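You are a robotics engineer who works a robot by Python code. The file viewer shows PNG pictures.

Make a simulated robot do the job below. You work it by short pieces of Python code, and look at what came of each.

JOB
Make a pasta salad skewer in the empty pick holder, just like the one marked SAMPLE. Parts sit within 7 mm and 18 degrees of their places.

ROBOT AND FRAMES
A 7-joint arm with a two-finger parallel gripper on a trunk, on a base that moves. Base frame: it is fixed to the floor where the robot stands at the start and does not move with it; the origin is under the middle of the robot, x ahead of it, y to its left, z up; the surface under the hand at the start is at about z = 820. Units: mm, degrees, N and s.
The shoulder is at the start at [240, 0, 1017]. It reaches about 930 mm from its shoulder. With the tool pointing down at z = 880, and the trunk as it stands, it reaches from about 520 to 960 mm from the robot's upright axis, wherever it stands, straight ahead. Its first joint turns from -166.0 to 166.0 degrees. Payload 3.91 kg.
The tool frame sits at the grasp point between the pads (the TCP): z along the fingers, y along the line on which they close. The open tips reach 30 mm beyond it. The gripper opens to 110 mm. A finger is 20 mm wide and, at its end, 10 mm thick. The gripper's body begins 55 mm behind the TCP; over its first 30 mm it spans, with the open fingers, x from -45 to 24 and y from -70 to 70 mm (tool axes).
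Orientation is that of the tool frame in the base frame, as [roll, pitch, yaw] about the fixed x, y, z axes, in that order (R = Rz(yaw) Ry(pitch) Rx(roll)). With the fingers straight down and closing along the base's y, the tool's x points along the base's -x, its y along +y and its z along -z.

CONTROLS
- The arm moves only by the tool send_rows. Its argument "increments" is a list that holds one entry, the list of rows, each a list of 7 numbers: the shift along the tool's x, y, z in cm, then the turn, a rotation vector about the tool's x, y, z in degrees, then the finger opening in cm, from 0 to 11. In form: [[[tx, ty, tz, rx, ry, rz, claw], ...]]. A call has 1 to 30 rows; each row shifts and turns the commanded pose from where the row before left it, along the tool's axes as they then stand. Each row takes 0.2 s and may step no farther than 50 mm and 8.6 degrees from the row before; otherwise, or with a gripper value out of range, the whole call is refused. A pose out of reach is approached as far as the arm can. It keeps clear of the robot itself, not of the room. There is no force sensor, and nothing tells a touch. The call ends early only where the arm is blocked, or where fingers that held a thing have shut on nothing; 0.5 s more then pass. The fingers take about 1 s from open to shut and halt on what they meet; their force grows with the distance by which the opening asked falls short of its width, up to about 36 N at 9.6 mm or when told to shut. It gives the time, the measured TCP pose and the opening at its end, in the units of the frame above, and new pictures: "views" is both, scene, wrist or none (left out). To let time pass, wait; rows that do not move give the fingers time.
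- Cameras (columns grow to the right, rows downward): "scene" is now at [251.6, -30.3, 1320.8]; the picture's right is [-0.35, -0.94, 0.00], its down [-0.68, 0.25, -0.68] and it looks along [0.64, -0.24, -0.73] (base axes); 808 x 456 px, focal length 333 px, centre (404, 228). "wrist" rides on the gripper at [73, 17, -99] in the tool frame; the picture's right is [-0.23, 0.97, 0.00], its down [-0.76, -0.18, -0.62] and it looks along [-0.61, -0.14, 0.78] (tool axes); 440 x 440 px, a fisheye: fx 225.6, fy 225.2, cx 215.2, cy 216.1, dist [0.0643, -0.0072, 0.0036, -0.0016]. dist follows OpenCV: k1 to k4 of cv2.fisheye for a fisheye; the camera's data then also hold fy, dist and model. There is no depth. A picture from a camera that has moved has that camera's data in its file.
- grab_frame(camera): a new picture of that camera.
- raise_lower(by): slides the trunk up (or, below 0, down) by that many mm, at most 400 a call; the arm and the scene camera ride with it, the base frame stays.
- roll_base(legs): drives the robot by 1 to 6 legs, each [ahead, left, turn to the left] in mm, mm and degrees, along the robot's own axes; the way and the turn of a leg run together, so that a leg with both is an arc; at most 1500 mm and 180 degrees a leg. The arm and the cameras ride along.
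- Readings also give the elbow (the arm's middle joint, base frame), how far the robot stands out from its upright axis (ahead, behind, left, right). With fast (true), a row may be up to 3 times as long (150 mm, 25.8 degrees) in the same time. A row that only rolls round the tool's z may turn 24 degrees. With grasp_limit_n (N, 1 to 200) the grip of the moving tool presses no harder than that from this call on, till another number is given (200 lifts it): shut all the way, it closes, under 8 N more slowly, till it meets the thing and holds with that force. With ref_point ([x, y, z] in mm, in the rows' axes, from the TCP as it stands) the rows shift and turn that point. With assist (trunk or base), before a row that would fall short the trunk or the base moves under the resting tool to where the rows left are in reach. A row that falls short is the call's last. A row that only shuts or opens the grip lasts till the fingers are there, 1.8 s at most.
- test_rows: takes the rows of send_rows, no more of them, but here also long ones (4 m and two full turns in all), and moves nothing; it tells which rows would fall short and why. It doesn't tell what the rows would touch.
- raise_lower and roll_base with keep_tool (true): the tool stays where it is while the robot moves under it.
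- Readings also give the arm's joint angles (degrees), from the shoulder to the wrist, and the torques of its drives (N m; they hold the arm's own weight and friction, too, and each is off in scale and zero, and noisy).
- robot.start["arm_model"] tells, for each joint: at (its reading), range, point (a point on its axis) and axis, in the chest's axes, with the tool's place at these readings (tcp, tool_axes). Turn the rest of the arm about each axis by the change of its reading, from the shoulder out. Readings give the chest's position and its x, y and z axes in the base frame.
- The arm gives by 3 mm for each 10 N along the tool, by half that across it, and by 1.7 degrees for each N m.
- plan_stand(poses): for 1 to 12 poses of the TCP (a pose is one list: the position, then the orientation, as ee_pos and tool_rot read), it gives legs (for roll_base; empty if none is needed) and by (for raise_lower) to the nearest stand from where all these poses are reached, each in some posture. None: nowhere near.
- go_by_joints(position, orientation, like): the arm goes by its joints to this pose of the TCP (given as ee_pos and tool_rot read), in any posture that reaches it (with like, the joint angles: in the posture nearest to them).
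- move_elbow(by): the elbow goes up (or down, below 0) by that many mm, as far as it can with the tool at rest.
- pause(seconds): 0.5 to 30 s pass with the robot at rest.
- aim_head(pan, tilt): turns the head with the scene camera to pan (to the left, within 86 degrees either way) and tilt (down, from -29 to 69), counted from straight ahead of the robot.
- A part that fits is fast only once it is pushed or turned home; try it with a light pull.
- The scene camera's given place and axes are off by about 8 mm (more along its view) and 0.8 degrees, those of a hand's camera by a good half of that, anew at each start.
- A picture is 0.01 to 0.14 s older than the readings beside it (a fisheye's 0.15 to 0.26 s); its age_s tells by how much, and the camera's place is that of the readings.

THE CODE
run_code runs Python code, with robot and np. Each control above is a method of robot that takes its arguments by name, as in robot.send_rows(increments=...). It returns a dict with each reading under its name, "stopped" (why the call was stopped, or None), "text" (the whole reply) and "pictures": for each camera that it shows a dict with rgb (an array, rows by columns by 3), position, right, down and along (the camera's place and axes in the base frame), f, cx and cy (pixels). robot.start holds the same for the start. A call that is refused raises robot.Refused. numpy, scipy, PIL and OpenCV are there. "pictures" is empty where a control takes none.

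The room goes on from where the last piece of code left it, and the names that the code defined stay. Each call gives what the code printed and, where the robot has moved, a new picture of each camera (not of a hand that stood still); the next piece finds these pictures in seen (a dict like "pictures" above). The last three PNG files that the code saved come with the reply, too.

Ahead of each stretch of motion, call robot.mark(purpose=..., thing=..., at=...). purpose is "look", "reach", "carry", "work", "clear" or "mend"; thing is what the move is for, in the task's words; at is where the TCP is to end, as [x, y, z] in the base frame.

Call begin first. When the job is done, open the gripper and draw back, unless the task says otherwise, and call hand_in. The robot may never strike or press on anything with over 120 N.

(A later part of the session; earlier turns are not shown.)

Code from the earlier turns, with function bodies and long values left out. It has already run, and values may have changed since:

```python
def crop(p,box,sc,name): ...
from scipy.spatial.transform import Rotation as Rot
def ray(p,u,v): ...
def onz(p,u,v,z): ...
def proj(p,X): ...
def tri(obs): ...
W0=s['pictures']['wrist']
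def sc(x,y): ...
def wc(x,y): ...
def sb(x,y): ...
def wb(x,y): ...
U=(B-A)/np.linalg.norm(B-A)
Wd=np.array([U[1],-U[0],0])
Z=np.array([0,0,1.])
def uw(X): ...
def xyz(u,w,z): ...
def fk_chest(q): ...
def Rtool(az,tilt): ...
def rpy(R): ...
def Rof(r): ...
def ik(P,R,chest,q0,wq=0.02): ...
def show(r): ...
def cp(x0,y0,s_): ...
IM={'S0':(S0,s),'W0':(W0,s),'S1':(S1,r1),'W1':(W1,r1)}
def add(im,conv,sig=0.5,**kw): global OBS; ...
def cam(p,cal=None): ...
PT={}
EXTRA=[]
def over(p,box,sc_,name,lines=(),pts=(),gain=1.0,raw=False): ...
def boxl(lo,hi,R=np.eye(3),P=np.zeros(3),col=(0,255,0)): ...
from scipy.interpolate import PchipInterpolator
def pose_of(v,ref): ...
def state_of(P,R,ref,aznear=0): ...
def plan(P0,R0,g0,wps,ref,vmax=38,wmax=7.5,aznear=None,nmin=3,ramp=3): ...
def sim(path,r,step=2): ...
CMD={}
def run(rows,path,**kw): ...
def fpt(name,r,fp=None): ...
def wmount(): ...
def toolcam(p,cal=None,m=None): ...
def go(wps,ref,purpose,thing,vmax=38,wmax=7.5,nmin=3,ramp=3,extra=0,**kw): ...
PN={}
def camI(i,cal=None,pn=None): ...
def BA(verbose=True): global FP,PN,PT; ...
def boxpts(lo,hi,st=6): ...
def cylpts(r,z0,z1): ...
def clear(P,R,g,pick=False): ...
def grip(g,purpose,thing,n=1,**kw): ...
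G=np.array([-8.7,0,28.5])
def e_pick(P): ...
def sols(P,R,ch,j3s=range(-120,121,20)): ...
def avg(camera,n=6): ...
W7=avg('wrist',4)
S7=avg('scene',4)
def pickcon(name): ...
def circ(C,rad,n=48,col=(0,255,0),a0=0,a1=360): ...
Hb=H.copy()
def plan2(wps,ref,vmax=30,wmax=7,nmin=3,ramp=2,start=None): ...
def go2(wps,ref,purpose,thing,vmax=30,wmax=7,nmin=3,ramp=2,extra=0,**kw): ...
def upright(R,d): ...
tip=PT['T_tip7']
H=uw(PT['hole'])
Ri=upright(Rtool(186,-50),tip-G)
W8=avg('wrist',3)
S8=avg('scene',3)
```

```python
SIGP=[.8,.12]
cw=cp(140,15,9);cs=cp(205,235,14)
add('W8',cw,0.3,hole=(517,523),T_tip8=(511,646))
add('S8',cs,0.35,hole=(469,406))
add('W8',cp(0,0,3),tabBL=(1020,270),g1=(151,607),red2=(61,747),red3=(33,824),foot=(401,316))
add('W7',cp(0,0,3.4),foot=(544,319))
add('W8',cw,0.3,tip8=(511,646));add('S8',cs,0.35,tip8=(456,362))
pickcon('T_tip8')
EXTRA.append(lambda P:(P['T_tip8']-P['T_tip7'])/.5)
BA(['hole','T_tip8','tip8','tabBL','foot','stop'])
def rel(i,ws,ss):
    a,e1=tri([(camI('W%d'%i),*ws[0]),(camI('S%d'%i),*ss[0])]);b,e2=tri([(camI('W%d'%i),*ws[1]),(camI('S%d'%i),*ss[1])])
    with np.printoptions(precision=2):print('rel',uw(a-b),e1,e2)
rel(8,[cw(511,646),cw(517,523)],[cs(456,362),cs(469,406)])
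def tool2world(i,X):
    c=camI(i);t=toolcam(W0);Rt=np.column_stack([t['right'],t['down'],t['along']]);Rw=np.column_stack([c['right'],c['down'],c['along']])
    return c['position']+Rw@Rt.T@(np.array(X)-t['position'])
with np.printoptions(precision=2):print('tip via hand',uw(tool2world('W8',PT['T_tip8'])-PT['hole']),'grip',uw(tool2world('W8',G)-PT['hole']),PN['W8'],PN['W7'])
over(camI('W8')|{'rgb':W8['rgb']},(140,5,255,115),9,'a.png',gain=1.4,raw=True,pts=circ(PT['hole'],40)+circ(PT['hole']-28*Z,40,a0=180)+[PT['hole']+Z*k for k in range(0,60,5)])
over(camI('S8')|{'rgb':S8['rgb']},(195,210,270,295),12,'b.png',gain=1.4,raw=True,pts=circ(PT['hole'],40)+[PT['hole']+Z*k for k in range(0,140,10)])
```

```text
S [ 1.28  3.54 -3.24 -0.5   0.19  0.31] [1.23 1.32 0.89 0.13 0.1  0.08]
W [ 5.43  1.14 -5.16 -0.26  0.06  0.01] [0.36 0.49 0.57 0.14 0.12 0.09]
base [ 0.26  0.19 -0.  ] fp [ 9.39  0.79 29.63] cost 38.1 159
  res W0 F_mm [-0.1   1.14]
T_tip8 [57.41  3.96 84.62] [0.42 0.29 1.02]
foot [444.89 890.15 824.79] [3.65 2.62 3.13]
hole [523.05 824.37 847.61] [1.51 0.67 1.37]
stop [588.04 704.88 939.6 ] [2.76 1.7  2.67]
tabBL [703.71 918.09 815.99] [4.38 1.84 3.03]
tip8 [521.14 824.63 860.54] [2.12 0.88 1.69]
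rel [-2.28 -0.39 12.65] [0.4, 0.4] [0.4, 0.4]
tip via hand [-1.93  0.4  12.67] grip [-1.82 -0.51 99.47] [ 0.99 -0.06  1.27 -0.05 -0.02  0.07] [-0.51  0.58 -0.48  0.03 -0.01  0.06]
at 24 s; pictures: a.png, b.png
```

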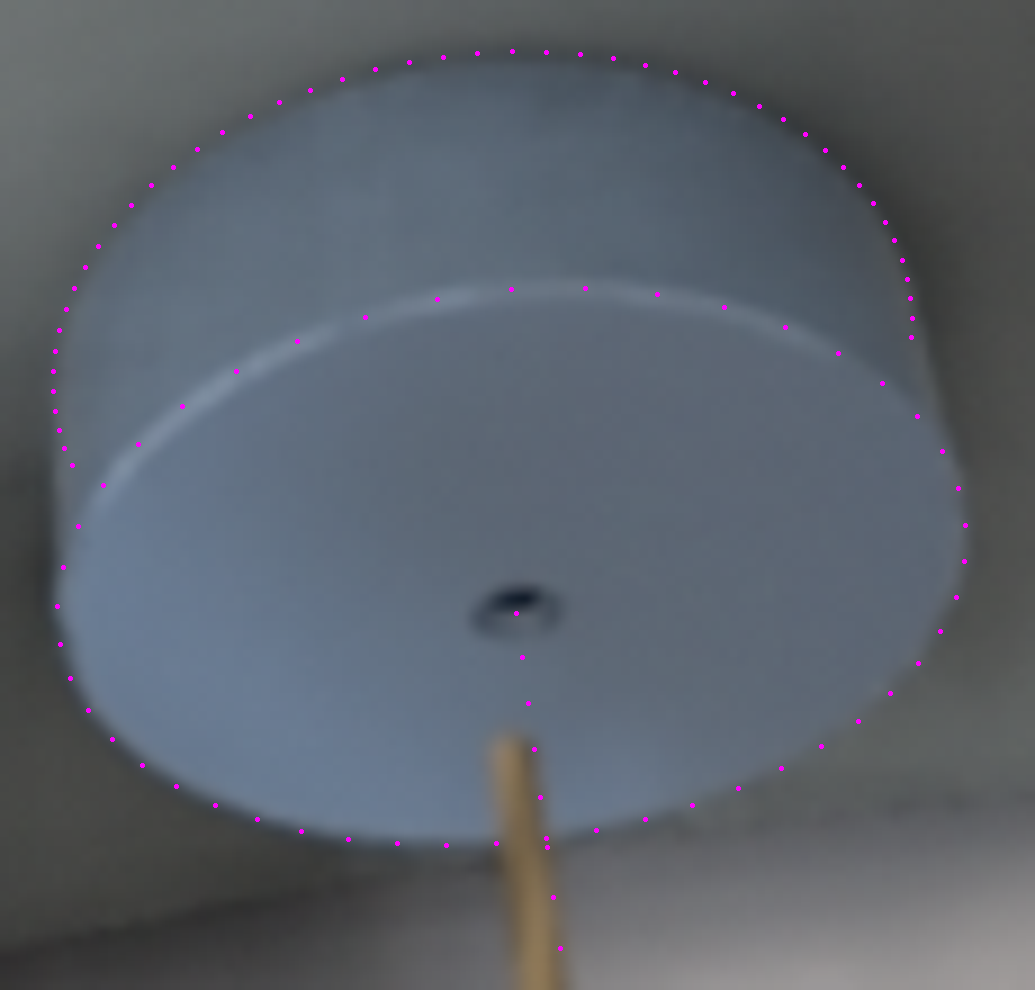

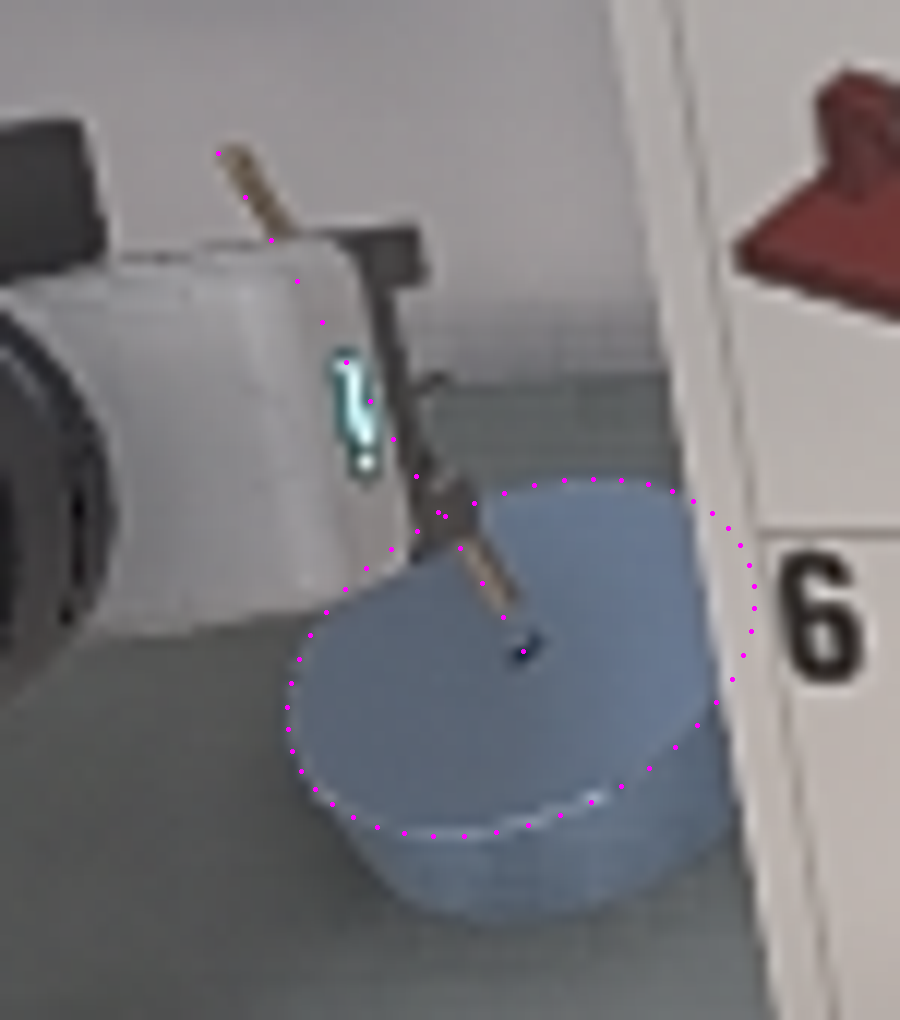

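```python
def shift(d,purpose,thing,g=None,**kw):
    ds=np.atleast_2d(d)
    return go2([(uw(CMD['P'])+a,CMD['R'],CMD['g'] if g is None else g) for a in ds],[0,0,0],purpose,thing,**kw)
r=shift([[1.8,0,-6],[2.1,0,-12]],'carry','pick',vmax=5)
W9=avg('wrist',3);S9=avg('scene',3)
over(W9,(140,15,255,125),9,'a.png',gain=1.4,pts=circ(PT['hole'],40))
over(S9,(195,210,270,295),12,'b.png',gain=1.4,pts=circ(PT['hole'],40)+[PT['hole']+Z*k for k in range(0,140,10)])
```

```text
{'stopped': None, 'time': 25.0, 'ee_pos': [919.5, 242.7, 947.1], 'tool_rot': [-175.9, 50.1, 170.7], 'opening': 2.1, 'joint angles': [-90.4, 69.9, 86.3, 121.5, 119.0, 54.9, 159.5], 'joint torques': [0.2, 13.26, -7.89, 3.29, 0.21, -0.96, 0.15], 'robot x, y, heading': [166.6, 83.9, -0.3], 'chest position': [308.7, 85.4, 1125.1], 'head pan, tilt': [-20.3, 46.8]}
uw tcp [520.3 796.  947.1] elbow [ 542.9  286.9 1003.6]
image 9 meas-cmd [-1.91 -0.51  0.41] [ 0.16 -0.06 -0.06] cam in tool [ 72.83  17.89 -97.83]
ref now [520.35 796.01 947.1 ]
at 25 s; pictures: scene, wrist, a.png, b.png
```

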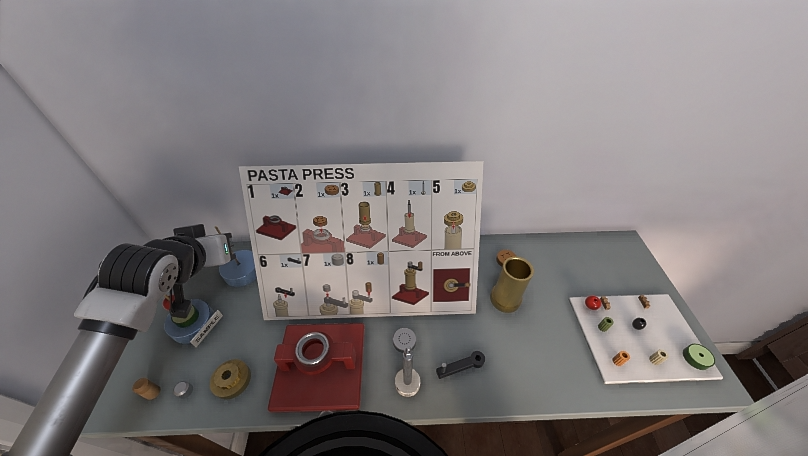

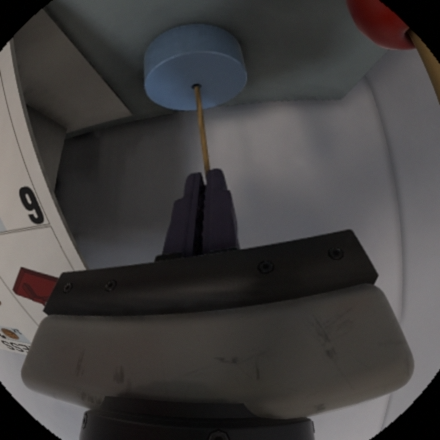

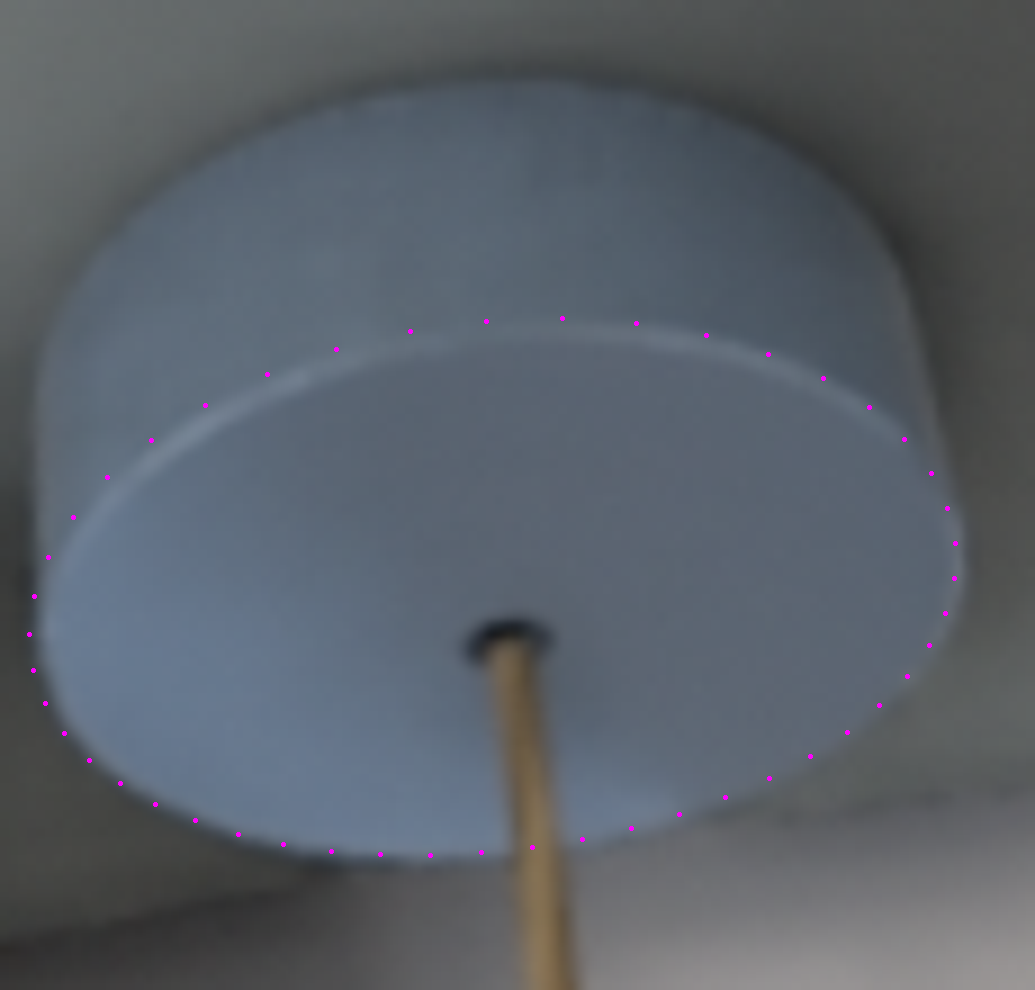

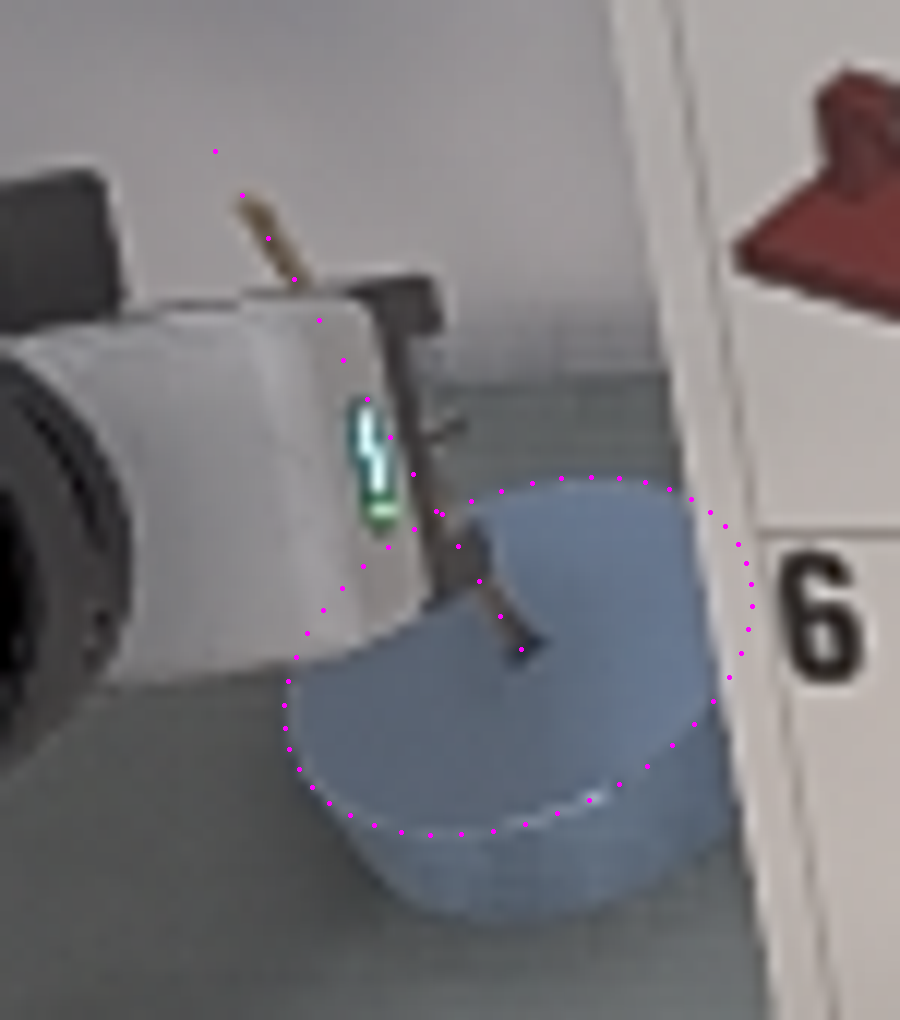

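```python
def force(r,rb):
    q=np.array(r['joint angles']);p0,R0,_=fk_chest(q);J=[]
    for i in range(7):
        qq=q.copy();qq[i]+=.01;p,R,_=fk_chest(qq);J.append((p+R@G-p0-R0@G)/np.radians(.01)/1000)
    return uw(-np.linalg.lstsq(np.array(J),np.array(r['joint torques'])-rb['joint torques'],rcond=None)[0])
r9=r
r=shift([0,0,-14],'work','pick',vmax=3.5)
print('force',force(r,r9))
over(avg('wrist',2),(140,40,255,190),7,'a.png',gain=1.4)
over(avg('scene',2),(195,210,270,295),12,'b.png',gain=1.4,pts=circ(PT['hole'],40)+[PT['hole']+Z*k for k in range(0,140,10)])
```

```text
{'stopped': None, 'time': 26.5, 'ee_pos': [920.1, 244.1, 930.6], 'tool_rot': [-175.9, 50.1, 170.7], 'opening': 2.1, 'joint angles': [-90.9, 68.8, 88.1, 121.0, 120.5, 53.7, 160.0], 'joint torques': [0.74, 13.34, -8.32, 3.14, 0.24, -0.96, 0.11], 'robot x, y, heading': [166.6, 83.9, -0.3], 'chest position': [308.8, 85.4, 1125.1], 'head pan, tilt': [-20.3, 46.8]}
uw tcp [521.9 796.1 930.6] elbow [534.9 284.2 994.4]
image 10 meas-cmd [-0.39 -0.38 -2.09] [ 0.16 -0.06 -0.06] cam in tool [ 72.69  16.08 -98.78]
ref now [521.86 796.13 930.6 ]
force [-0.4 -1.8 -0.3]
at 27 s; pictures: scene, wrist, a.png, b.png
```

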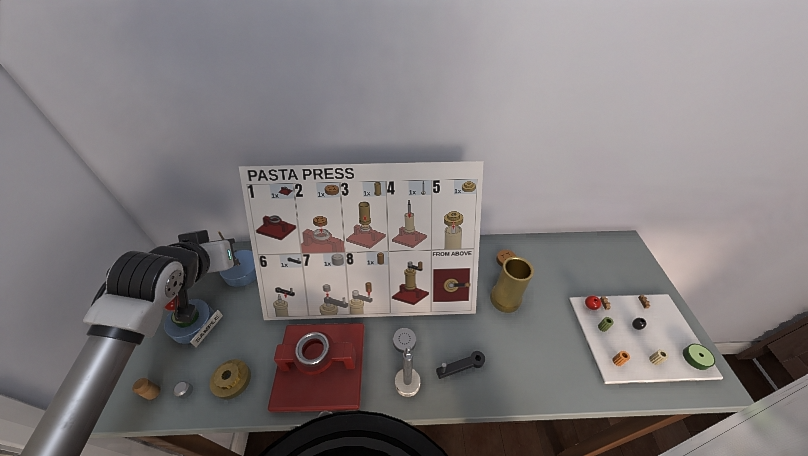

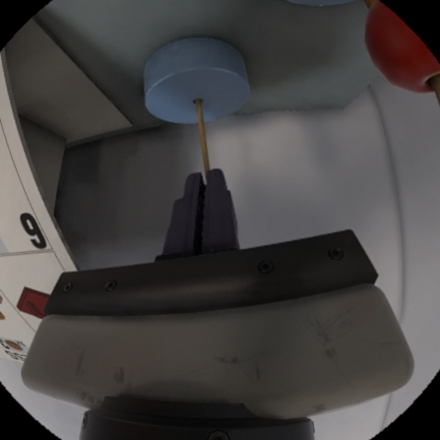

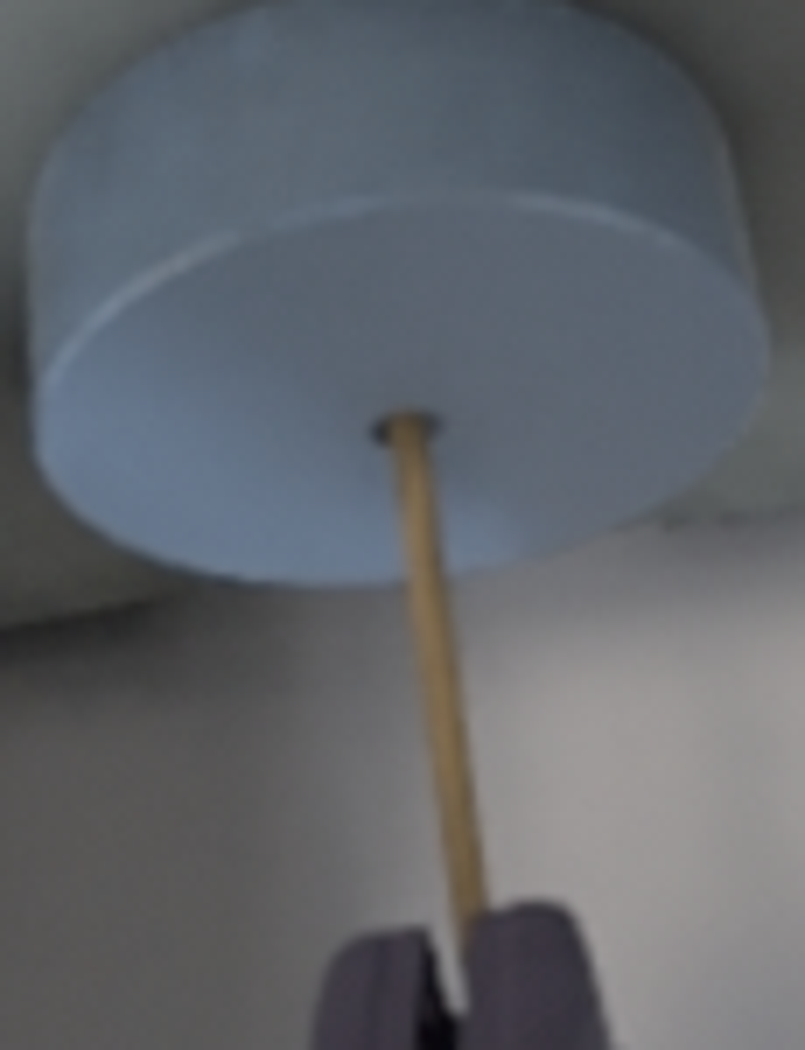

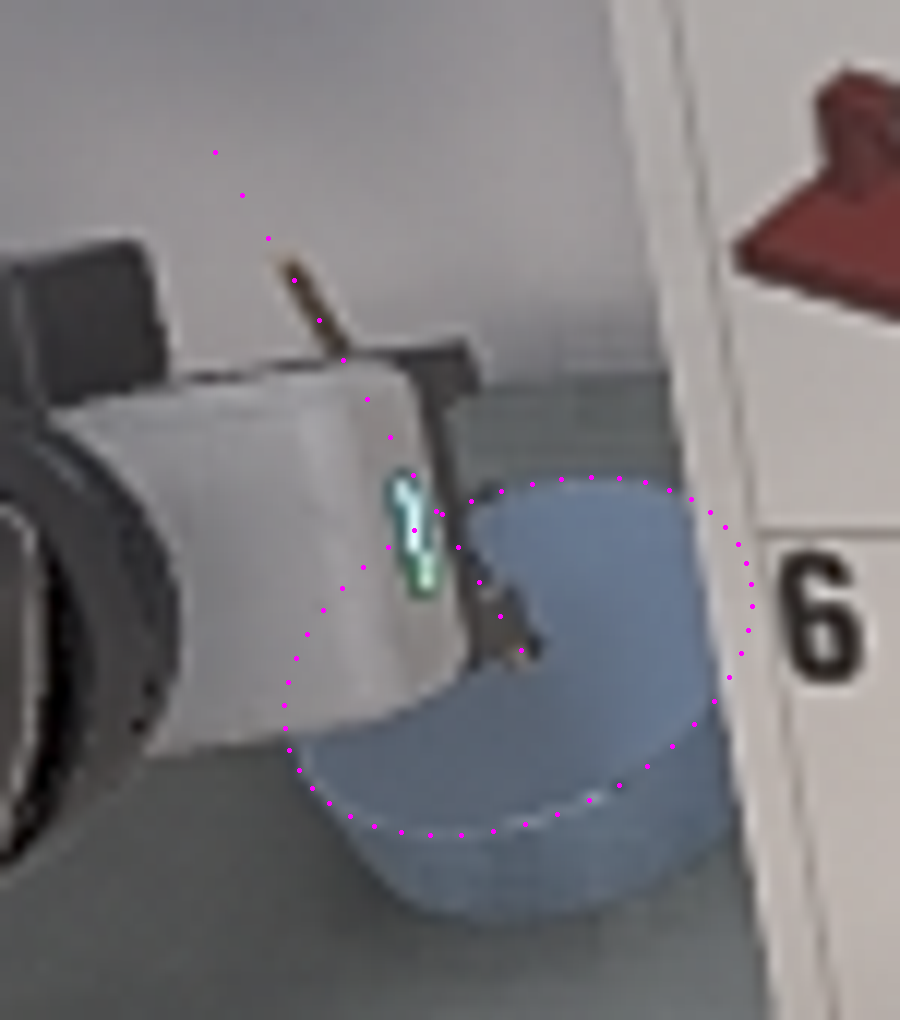

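```python
add('W9',cp(140,15,9),0.3,hole=(508,643));add('W10',cp(140,40,7),0.4,hole=(407,430))
r10=r
r=shift([0,0,-12],'work','pick',vmax=3)
print('force',force(r,r10),force(r,r9))
over(avg('wrist',2),(140,40,255,190),7,'a.png',gain=1.4)
over(avg('scene',2),(195,210,270,295),12,'b.png',gain=1.4,pts=circ(PT['hole'],40)+[PT['hole']+Z*k for k in range(0,140,10)])
```

```text
{'stopped': None, 'time': 27.8, 'ee_pos': [920.4, 244.1, 924.8], 'tool_rot': [-176.0, 50.8, 170.7], 'opening': 2.1, 'joint angles': [-91.4, 67.9, 89.1, 120.9, 121.6, 52.5, 160.4], 'joint torques': [0.51, 11.65, -4.17, 2.3, 0.01, 0.31, 0.11], 'robot x, y, heading': [166.6, 83.9, -0.3], 'chest position': [307.2, 84.5, 1125.2], 'head pan, tilt': [-20.3, 46.8]}
uw tcp [522.  796.4 924.8] elbow [533.7 283.7 991. ]
image 11 meas-cmd [-0.3  -0.1   4.11] [-0.52  0.12  0.02] cam in tool [ 73.95  15.84 -98.02]
ref now [521.96 796.42 924.8 ]
force [1.  1.5 7.6] [ 0.6 -0.4  7.3]
at 28 s; pictures: scene, wrist, a.png, b.png
```

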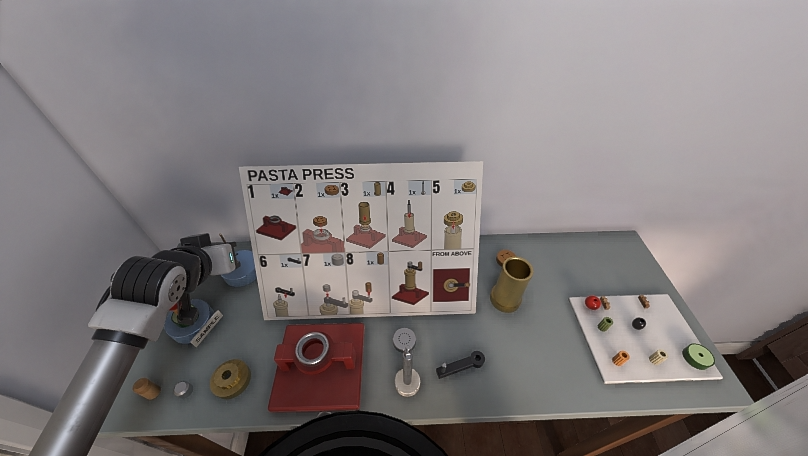

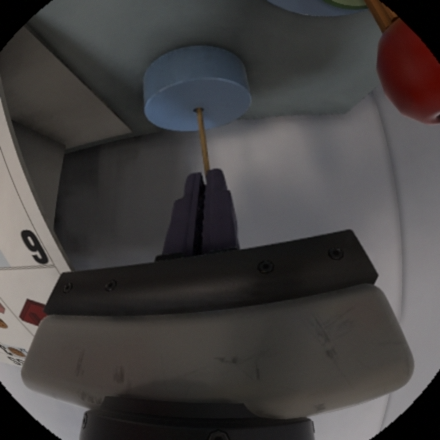

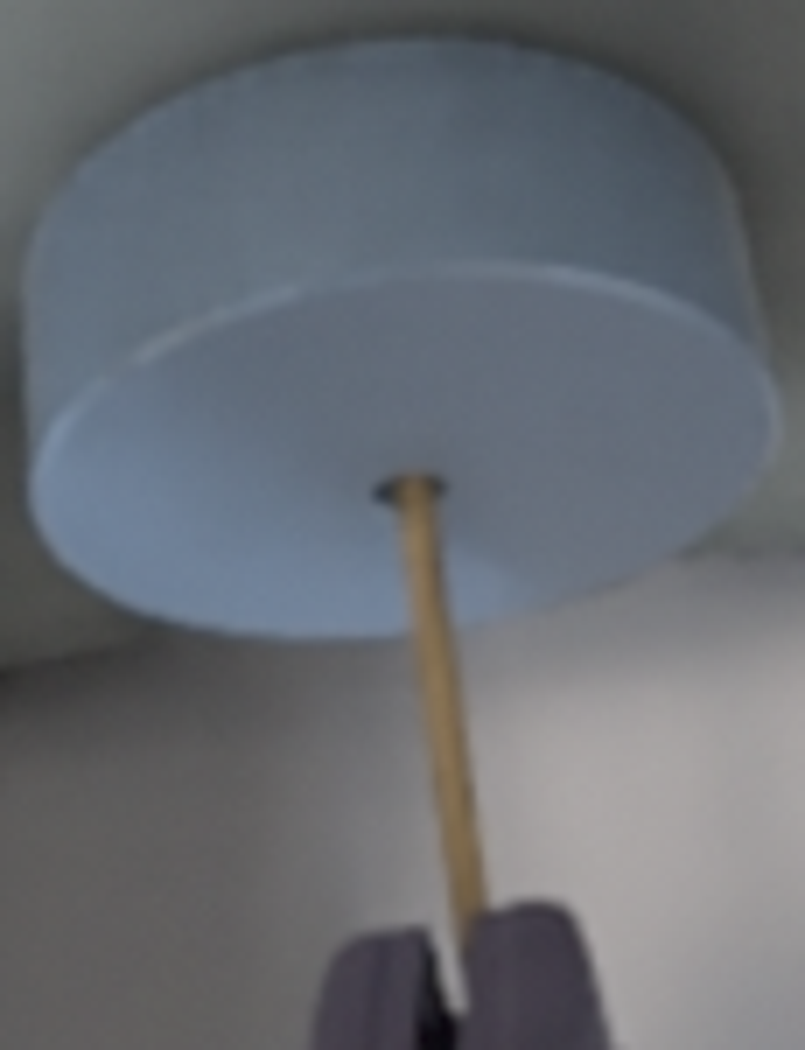

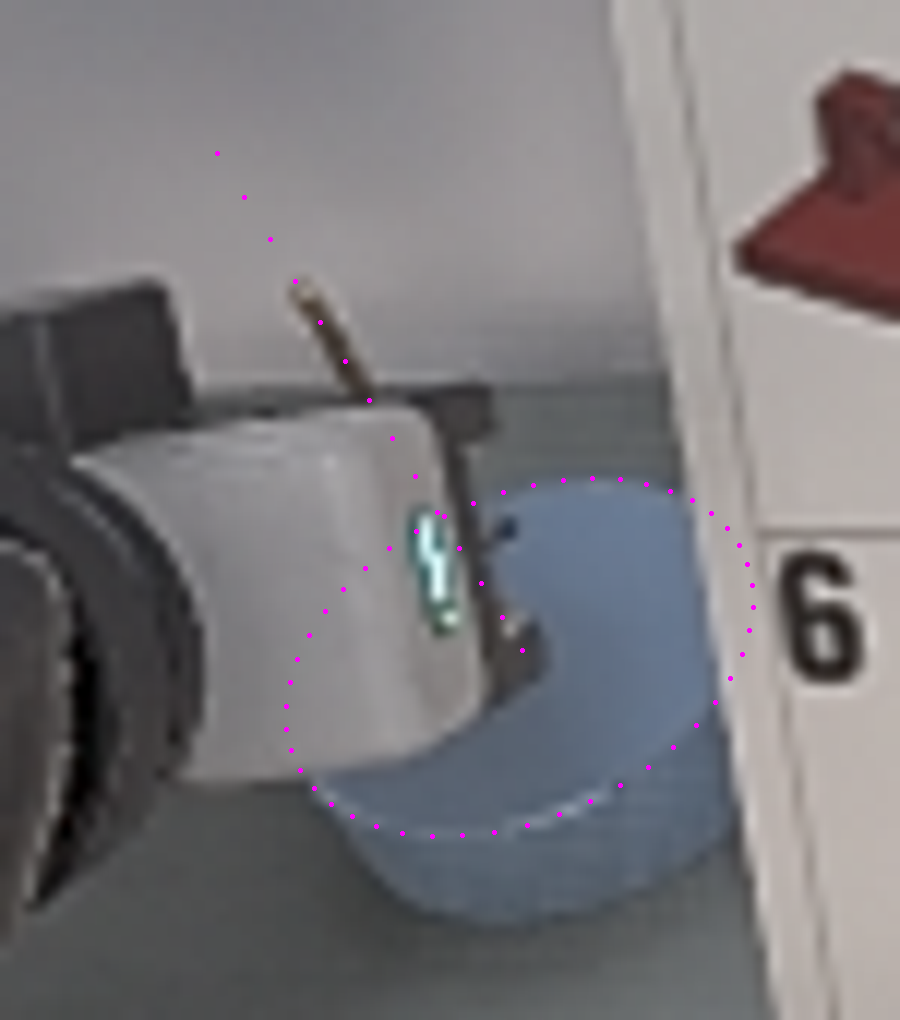

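```python
r11=r
add('W11',cp(140,40,7),0.4,hole=(411,490))
BA(['hole','stop','stom'])
C=PT['stop'].copy();C[2]=PT['hole'][2]
over(camI('S2'),(150,280,230,355),12,'a.png',gain=1.3,raw=True,pts=circ(C,40)+circ(C+15*Z,21,24)+[C+Z*k for k in range(0,120,10)])
over(IM['W11'][0],(330,0,440,150),7,'b.png',gain=1.4,pts=[C+Z*k for k in range(0,120,10)])
over(camI('W1'),(345,145,435,235),10,'c.png',gain=1.4,raw=True,pts=circ(C,40)+[C+Z*k for k in range(0,120,10)])
```

```text
S [ 1.26  3.53 -3.28 -0.5   0.19  0.31] [1.23 1.31 0.83 0.13 0.1  0.08]
W [ 5.51  1.11 -5.16 -0.26  0.05  0.02] [0.36 0.49 0.56 0.13 0.12 0.08]
base [ 0.25  0.19 -0.  ] fp [ 9.39  0.8  29.62] cost 39.4 162
  res W0 F_mm [-0.1   1.13]
hole [523.16 824.56 847.49] [1.34 0.55 0.98]
stom [585.92 702.98 900.06] [3.02 2.07 3.14]
stop [588.23 705.03 939.47] [2.72 1.62 2.61]
at 28 s; pictures: a.png, b.png, c.png
```

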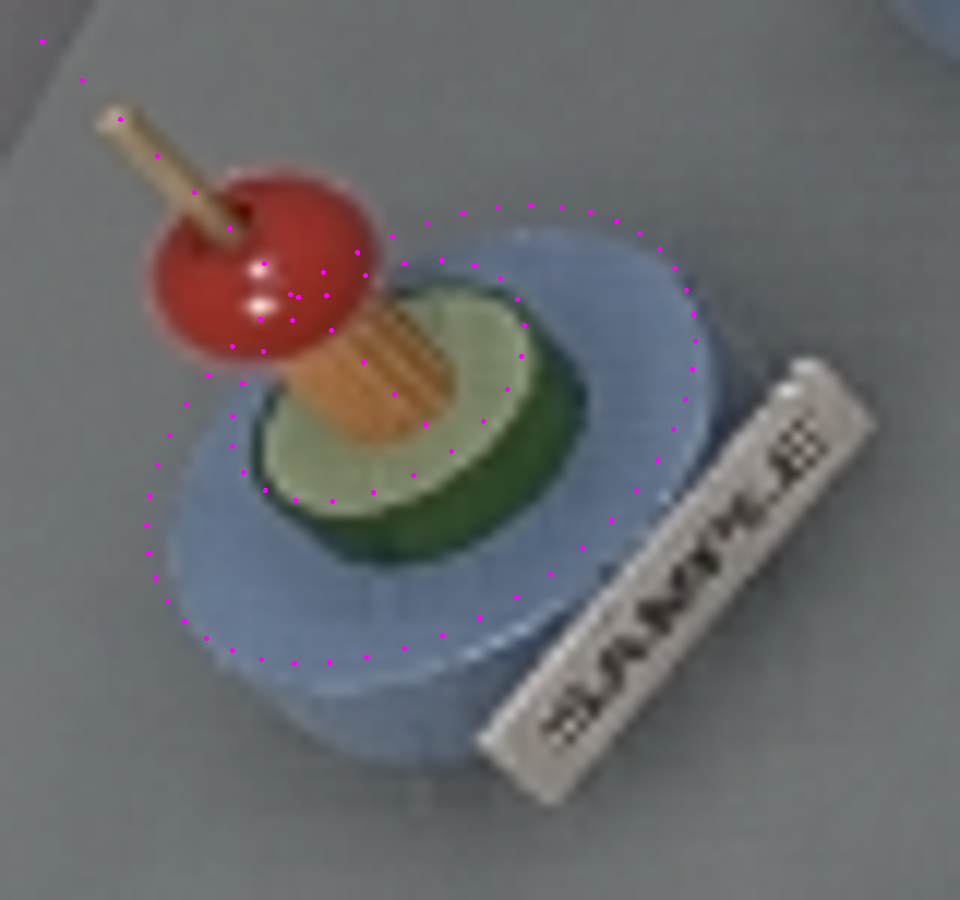

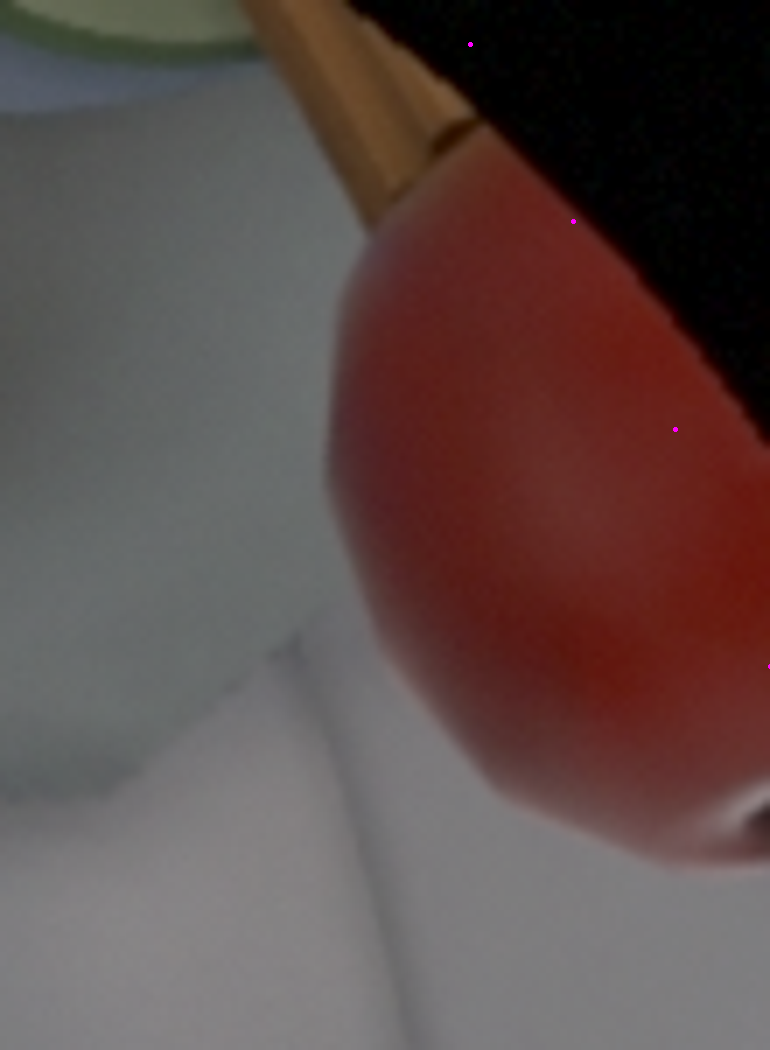

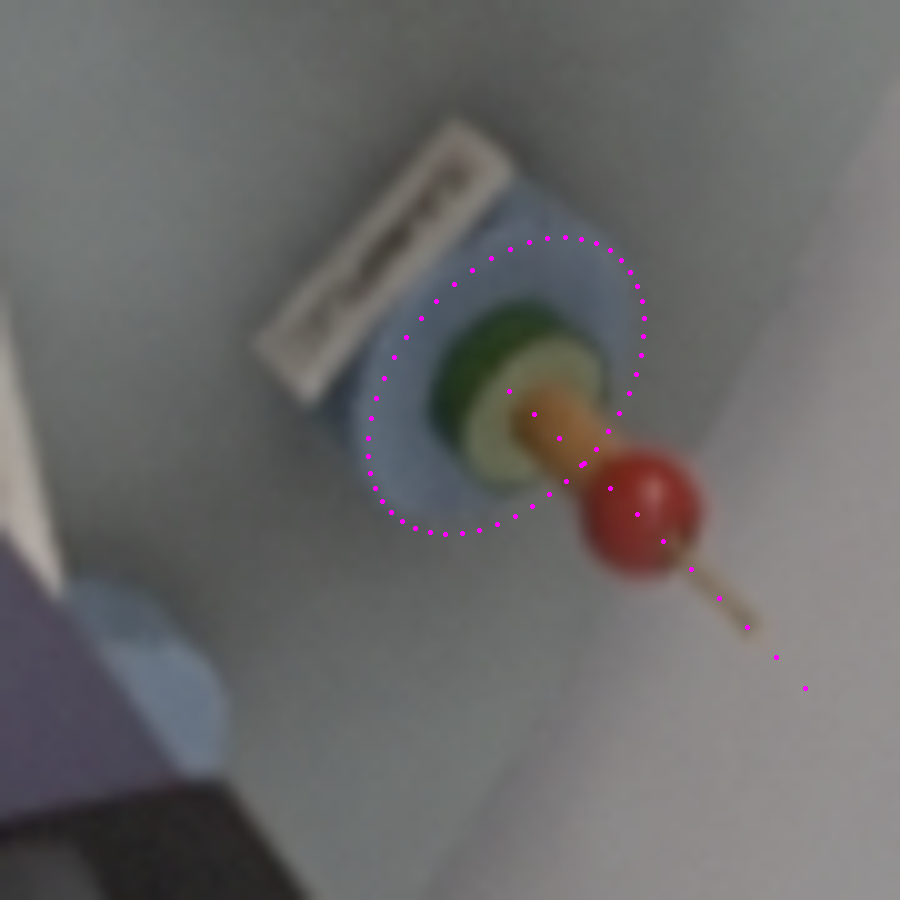

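```python
r=shift([0,0,-5],'work','pick',vmax=2.5);r12=r
print('force',force(r,r10),force(r,r9))
over(avg('wrist',2),(140,40,255,190),7,'a.png',gain=1.4)
over(avg('scene',2),(195,210,270,295),12,'b.png',gain=1.4,pts=circ(PT['hole'],40)+[PT['hole']+Z*k for k in range(0,140,10)])
```

```text
{'stopped': None, 'time': 29.1, 'ee_pos': [919.9, 242.3, 922.0], 'tool_rot': [-176.0, 51.3, 170.6], 'opening': 2.1, 'joint angles': [-91.7, 67.4, 89.6, 121.0, 122.3, 51.8, 160.5], 'joint torques': [0.34, 11.26, -1.27, 1.63, -0.38, 1.5, 0.02], 'robot x, y, heading': [166.7, 83.9, -0.3], 'chest position': [306.9, 84.5, 1125.1], 'head pan, tilt': [-20.3, 46.8]}
uw tcp [520.1 796.5 922. ] elbow [532.6 279.7 987.8]
image 12 meas-cmd [-2.16 -0.    6.31] [-1.02  0.2  -0.08] cam in tool [ 74.21  16.73 -98.52]
ref now [520.09 796.51 922.  ]
force [ 1.8  3.5 12.6] [ 1.4  1.6 12.3]
at 29 s; pictures: scene, wrist, a.png, b.png
```

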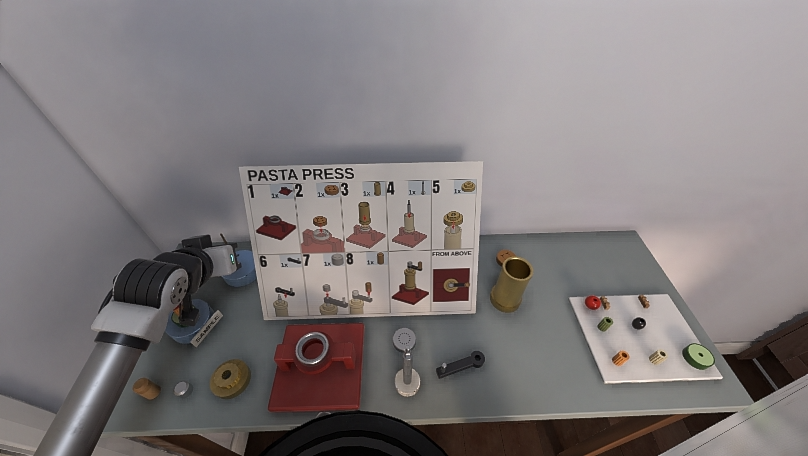

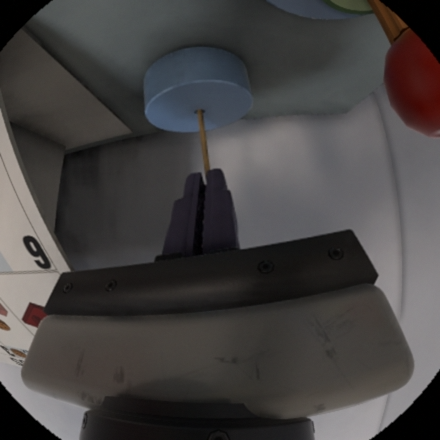

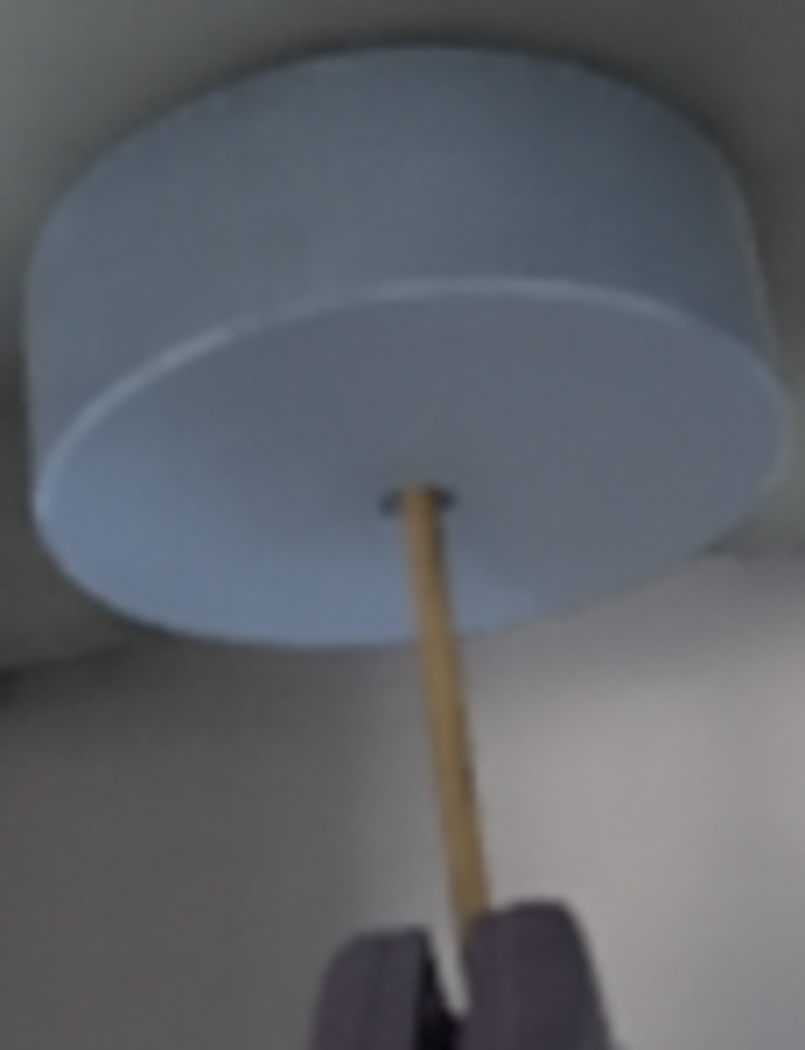

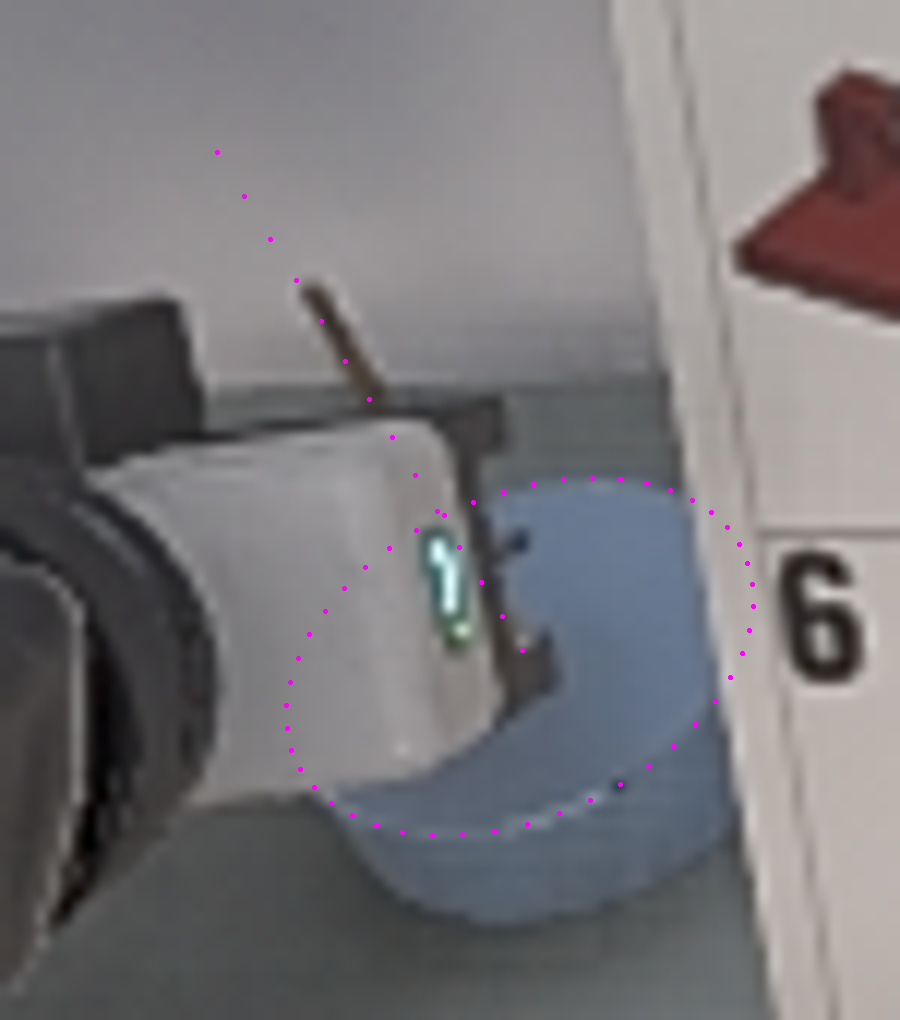

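```python
r=shift([0,0,11.5],'work','pick',vmax=4);r13=r
print('force',force(r,r10),force(r,r9))
over(avg('wrist',2),(140,40,255,190),7,'a.png',gain=1.4)
over(avg('scene',2),(195,210,270,295),12,'b.png',gain=1.4,pts=circ(PT['hole'],40)+[PT['hole']+Z*k for k in range(0,140,10)])
```

```text
{'stopped': None, 'time': 30.4, 'ee_pos': [919.2, 243.0, 925.8], 'tool_rot': [-175.9, 50.1, 170.8], 'opening': 2.1, 'joint angles': [-91.0, 68.6, 88.8, 120.9, 121.0, 53.1, 159.9], 'joint torques': [0.58, 13.87, -8.25, 3.53, 0.12, -0.83, 0.13], 'robot x, y, heading': [166.6, 83.9, -0.3], 'chest position': [308.6, 83.4, 1125.5], 'head pan, tilt': [-20.3, 46.8]}
uw tcp [520.5 795.6 925.8] elbow [535.8 283.8 993.3]
image 13 meas-cmd [-1.72 -0.89 -1.39] [ 0.16 -0.06  0.04] cam in tool [ 72.33  17.75 -98.79]
ref now [520.54 795.63 925.8 ]
force [ 0.6  1.8 -0.6] [ 0.2 -0.  -0.9]
at 30 s; pictures: scene, wrist, a.png, b.png
```

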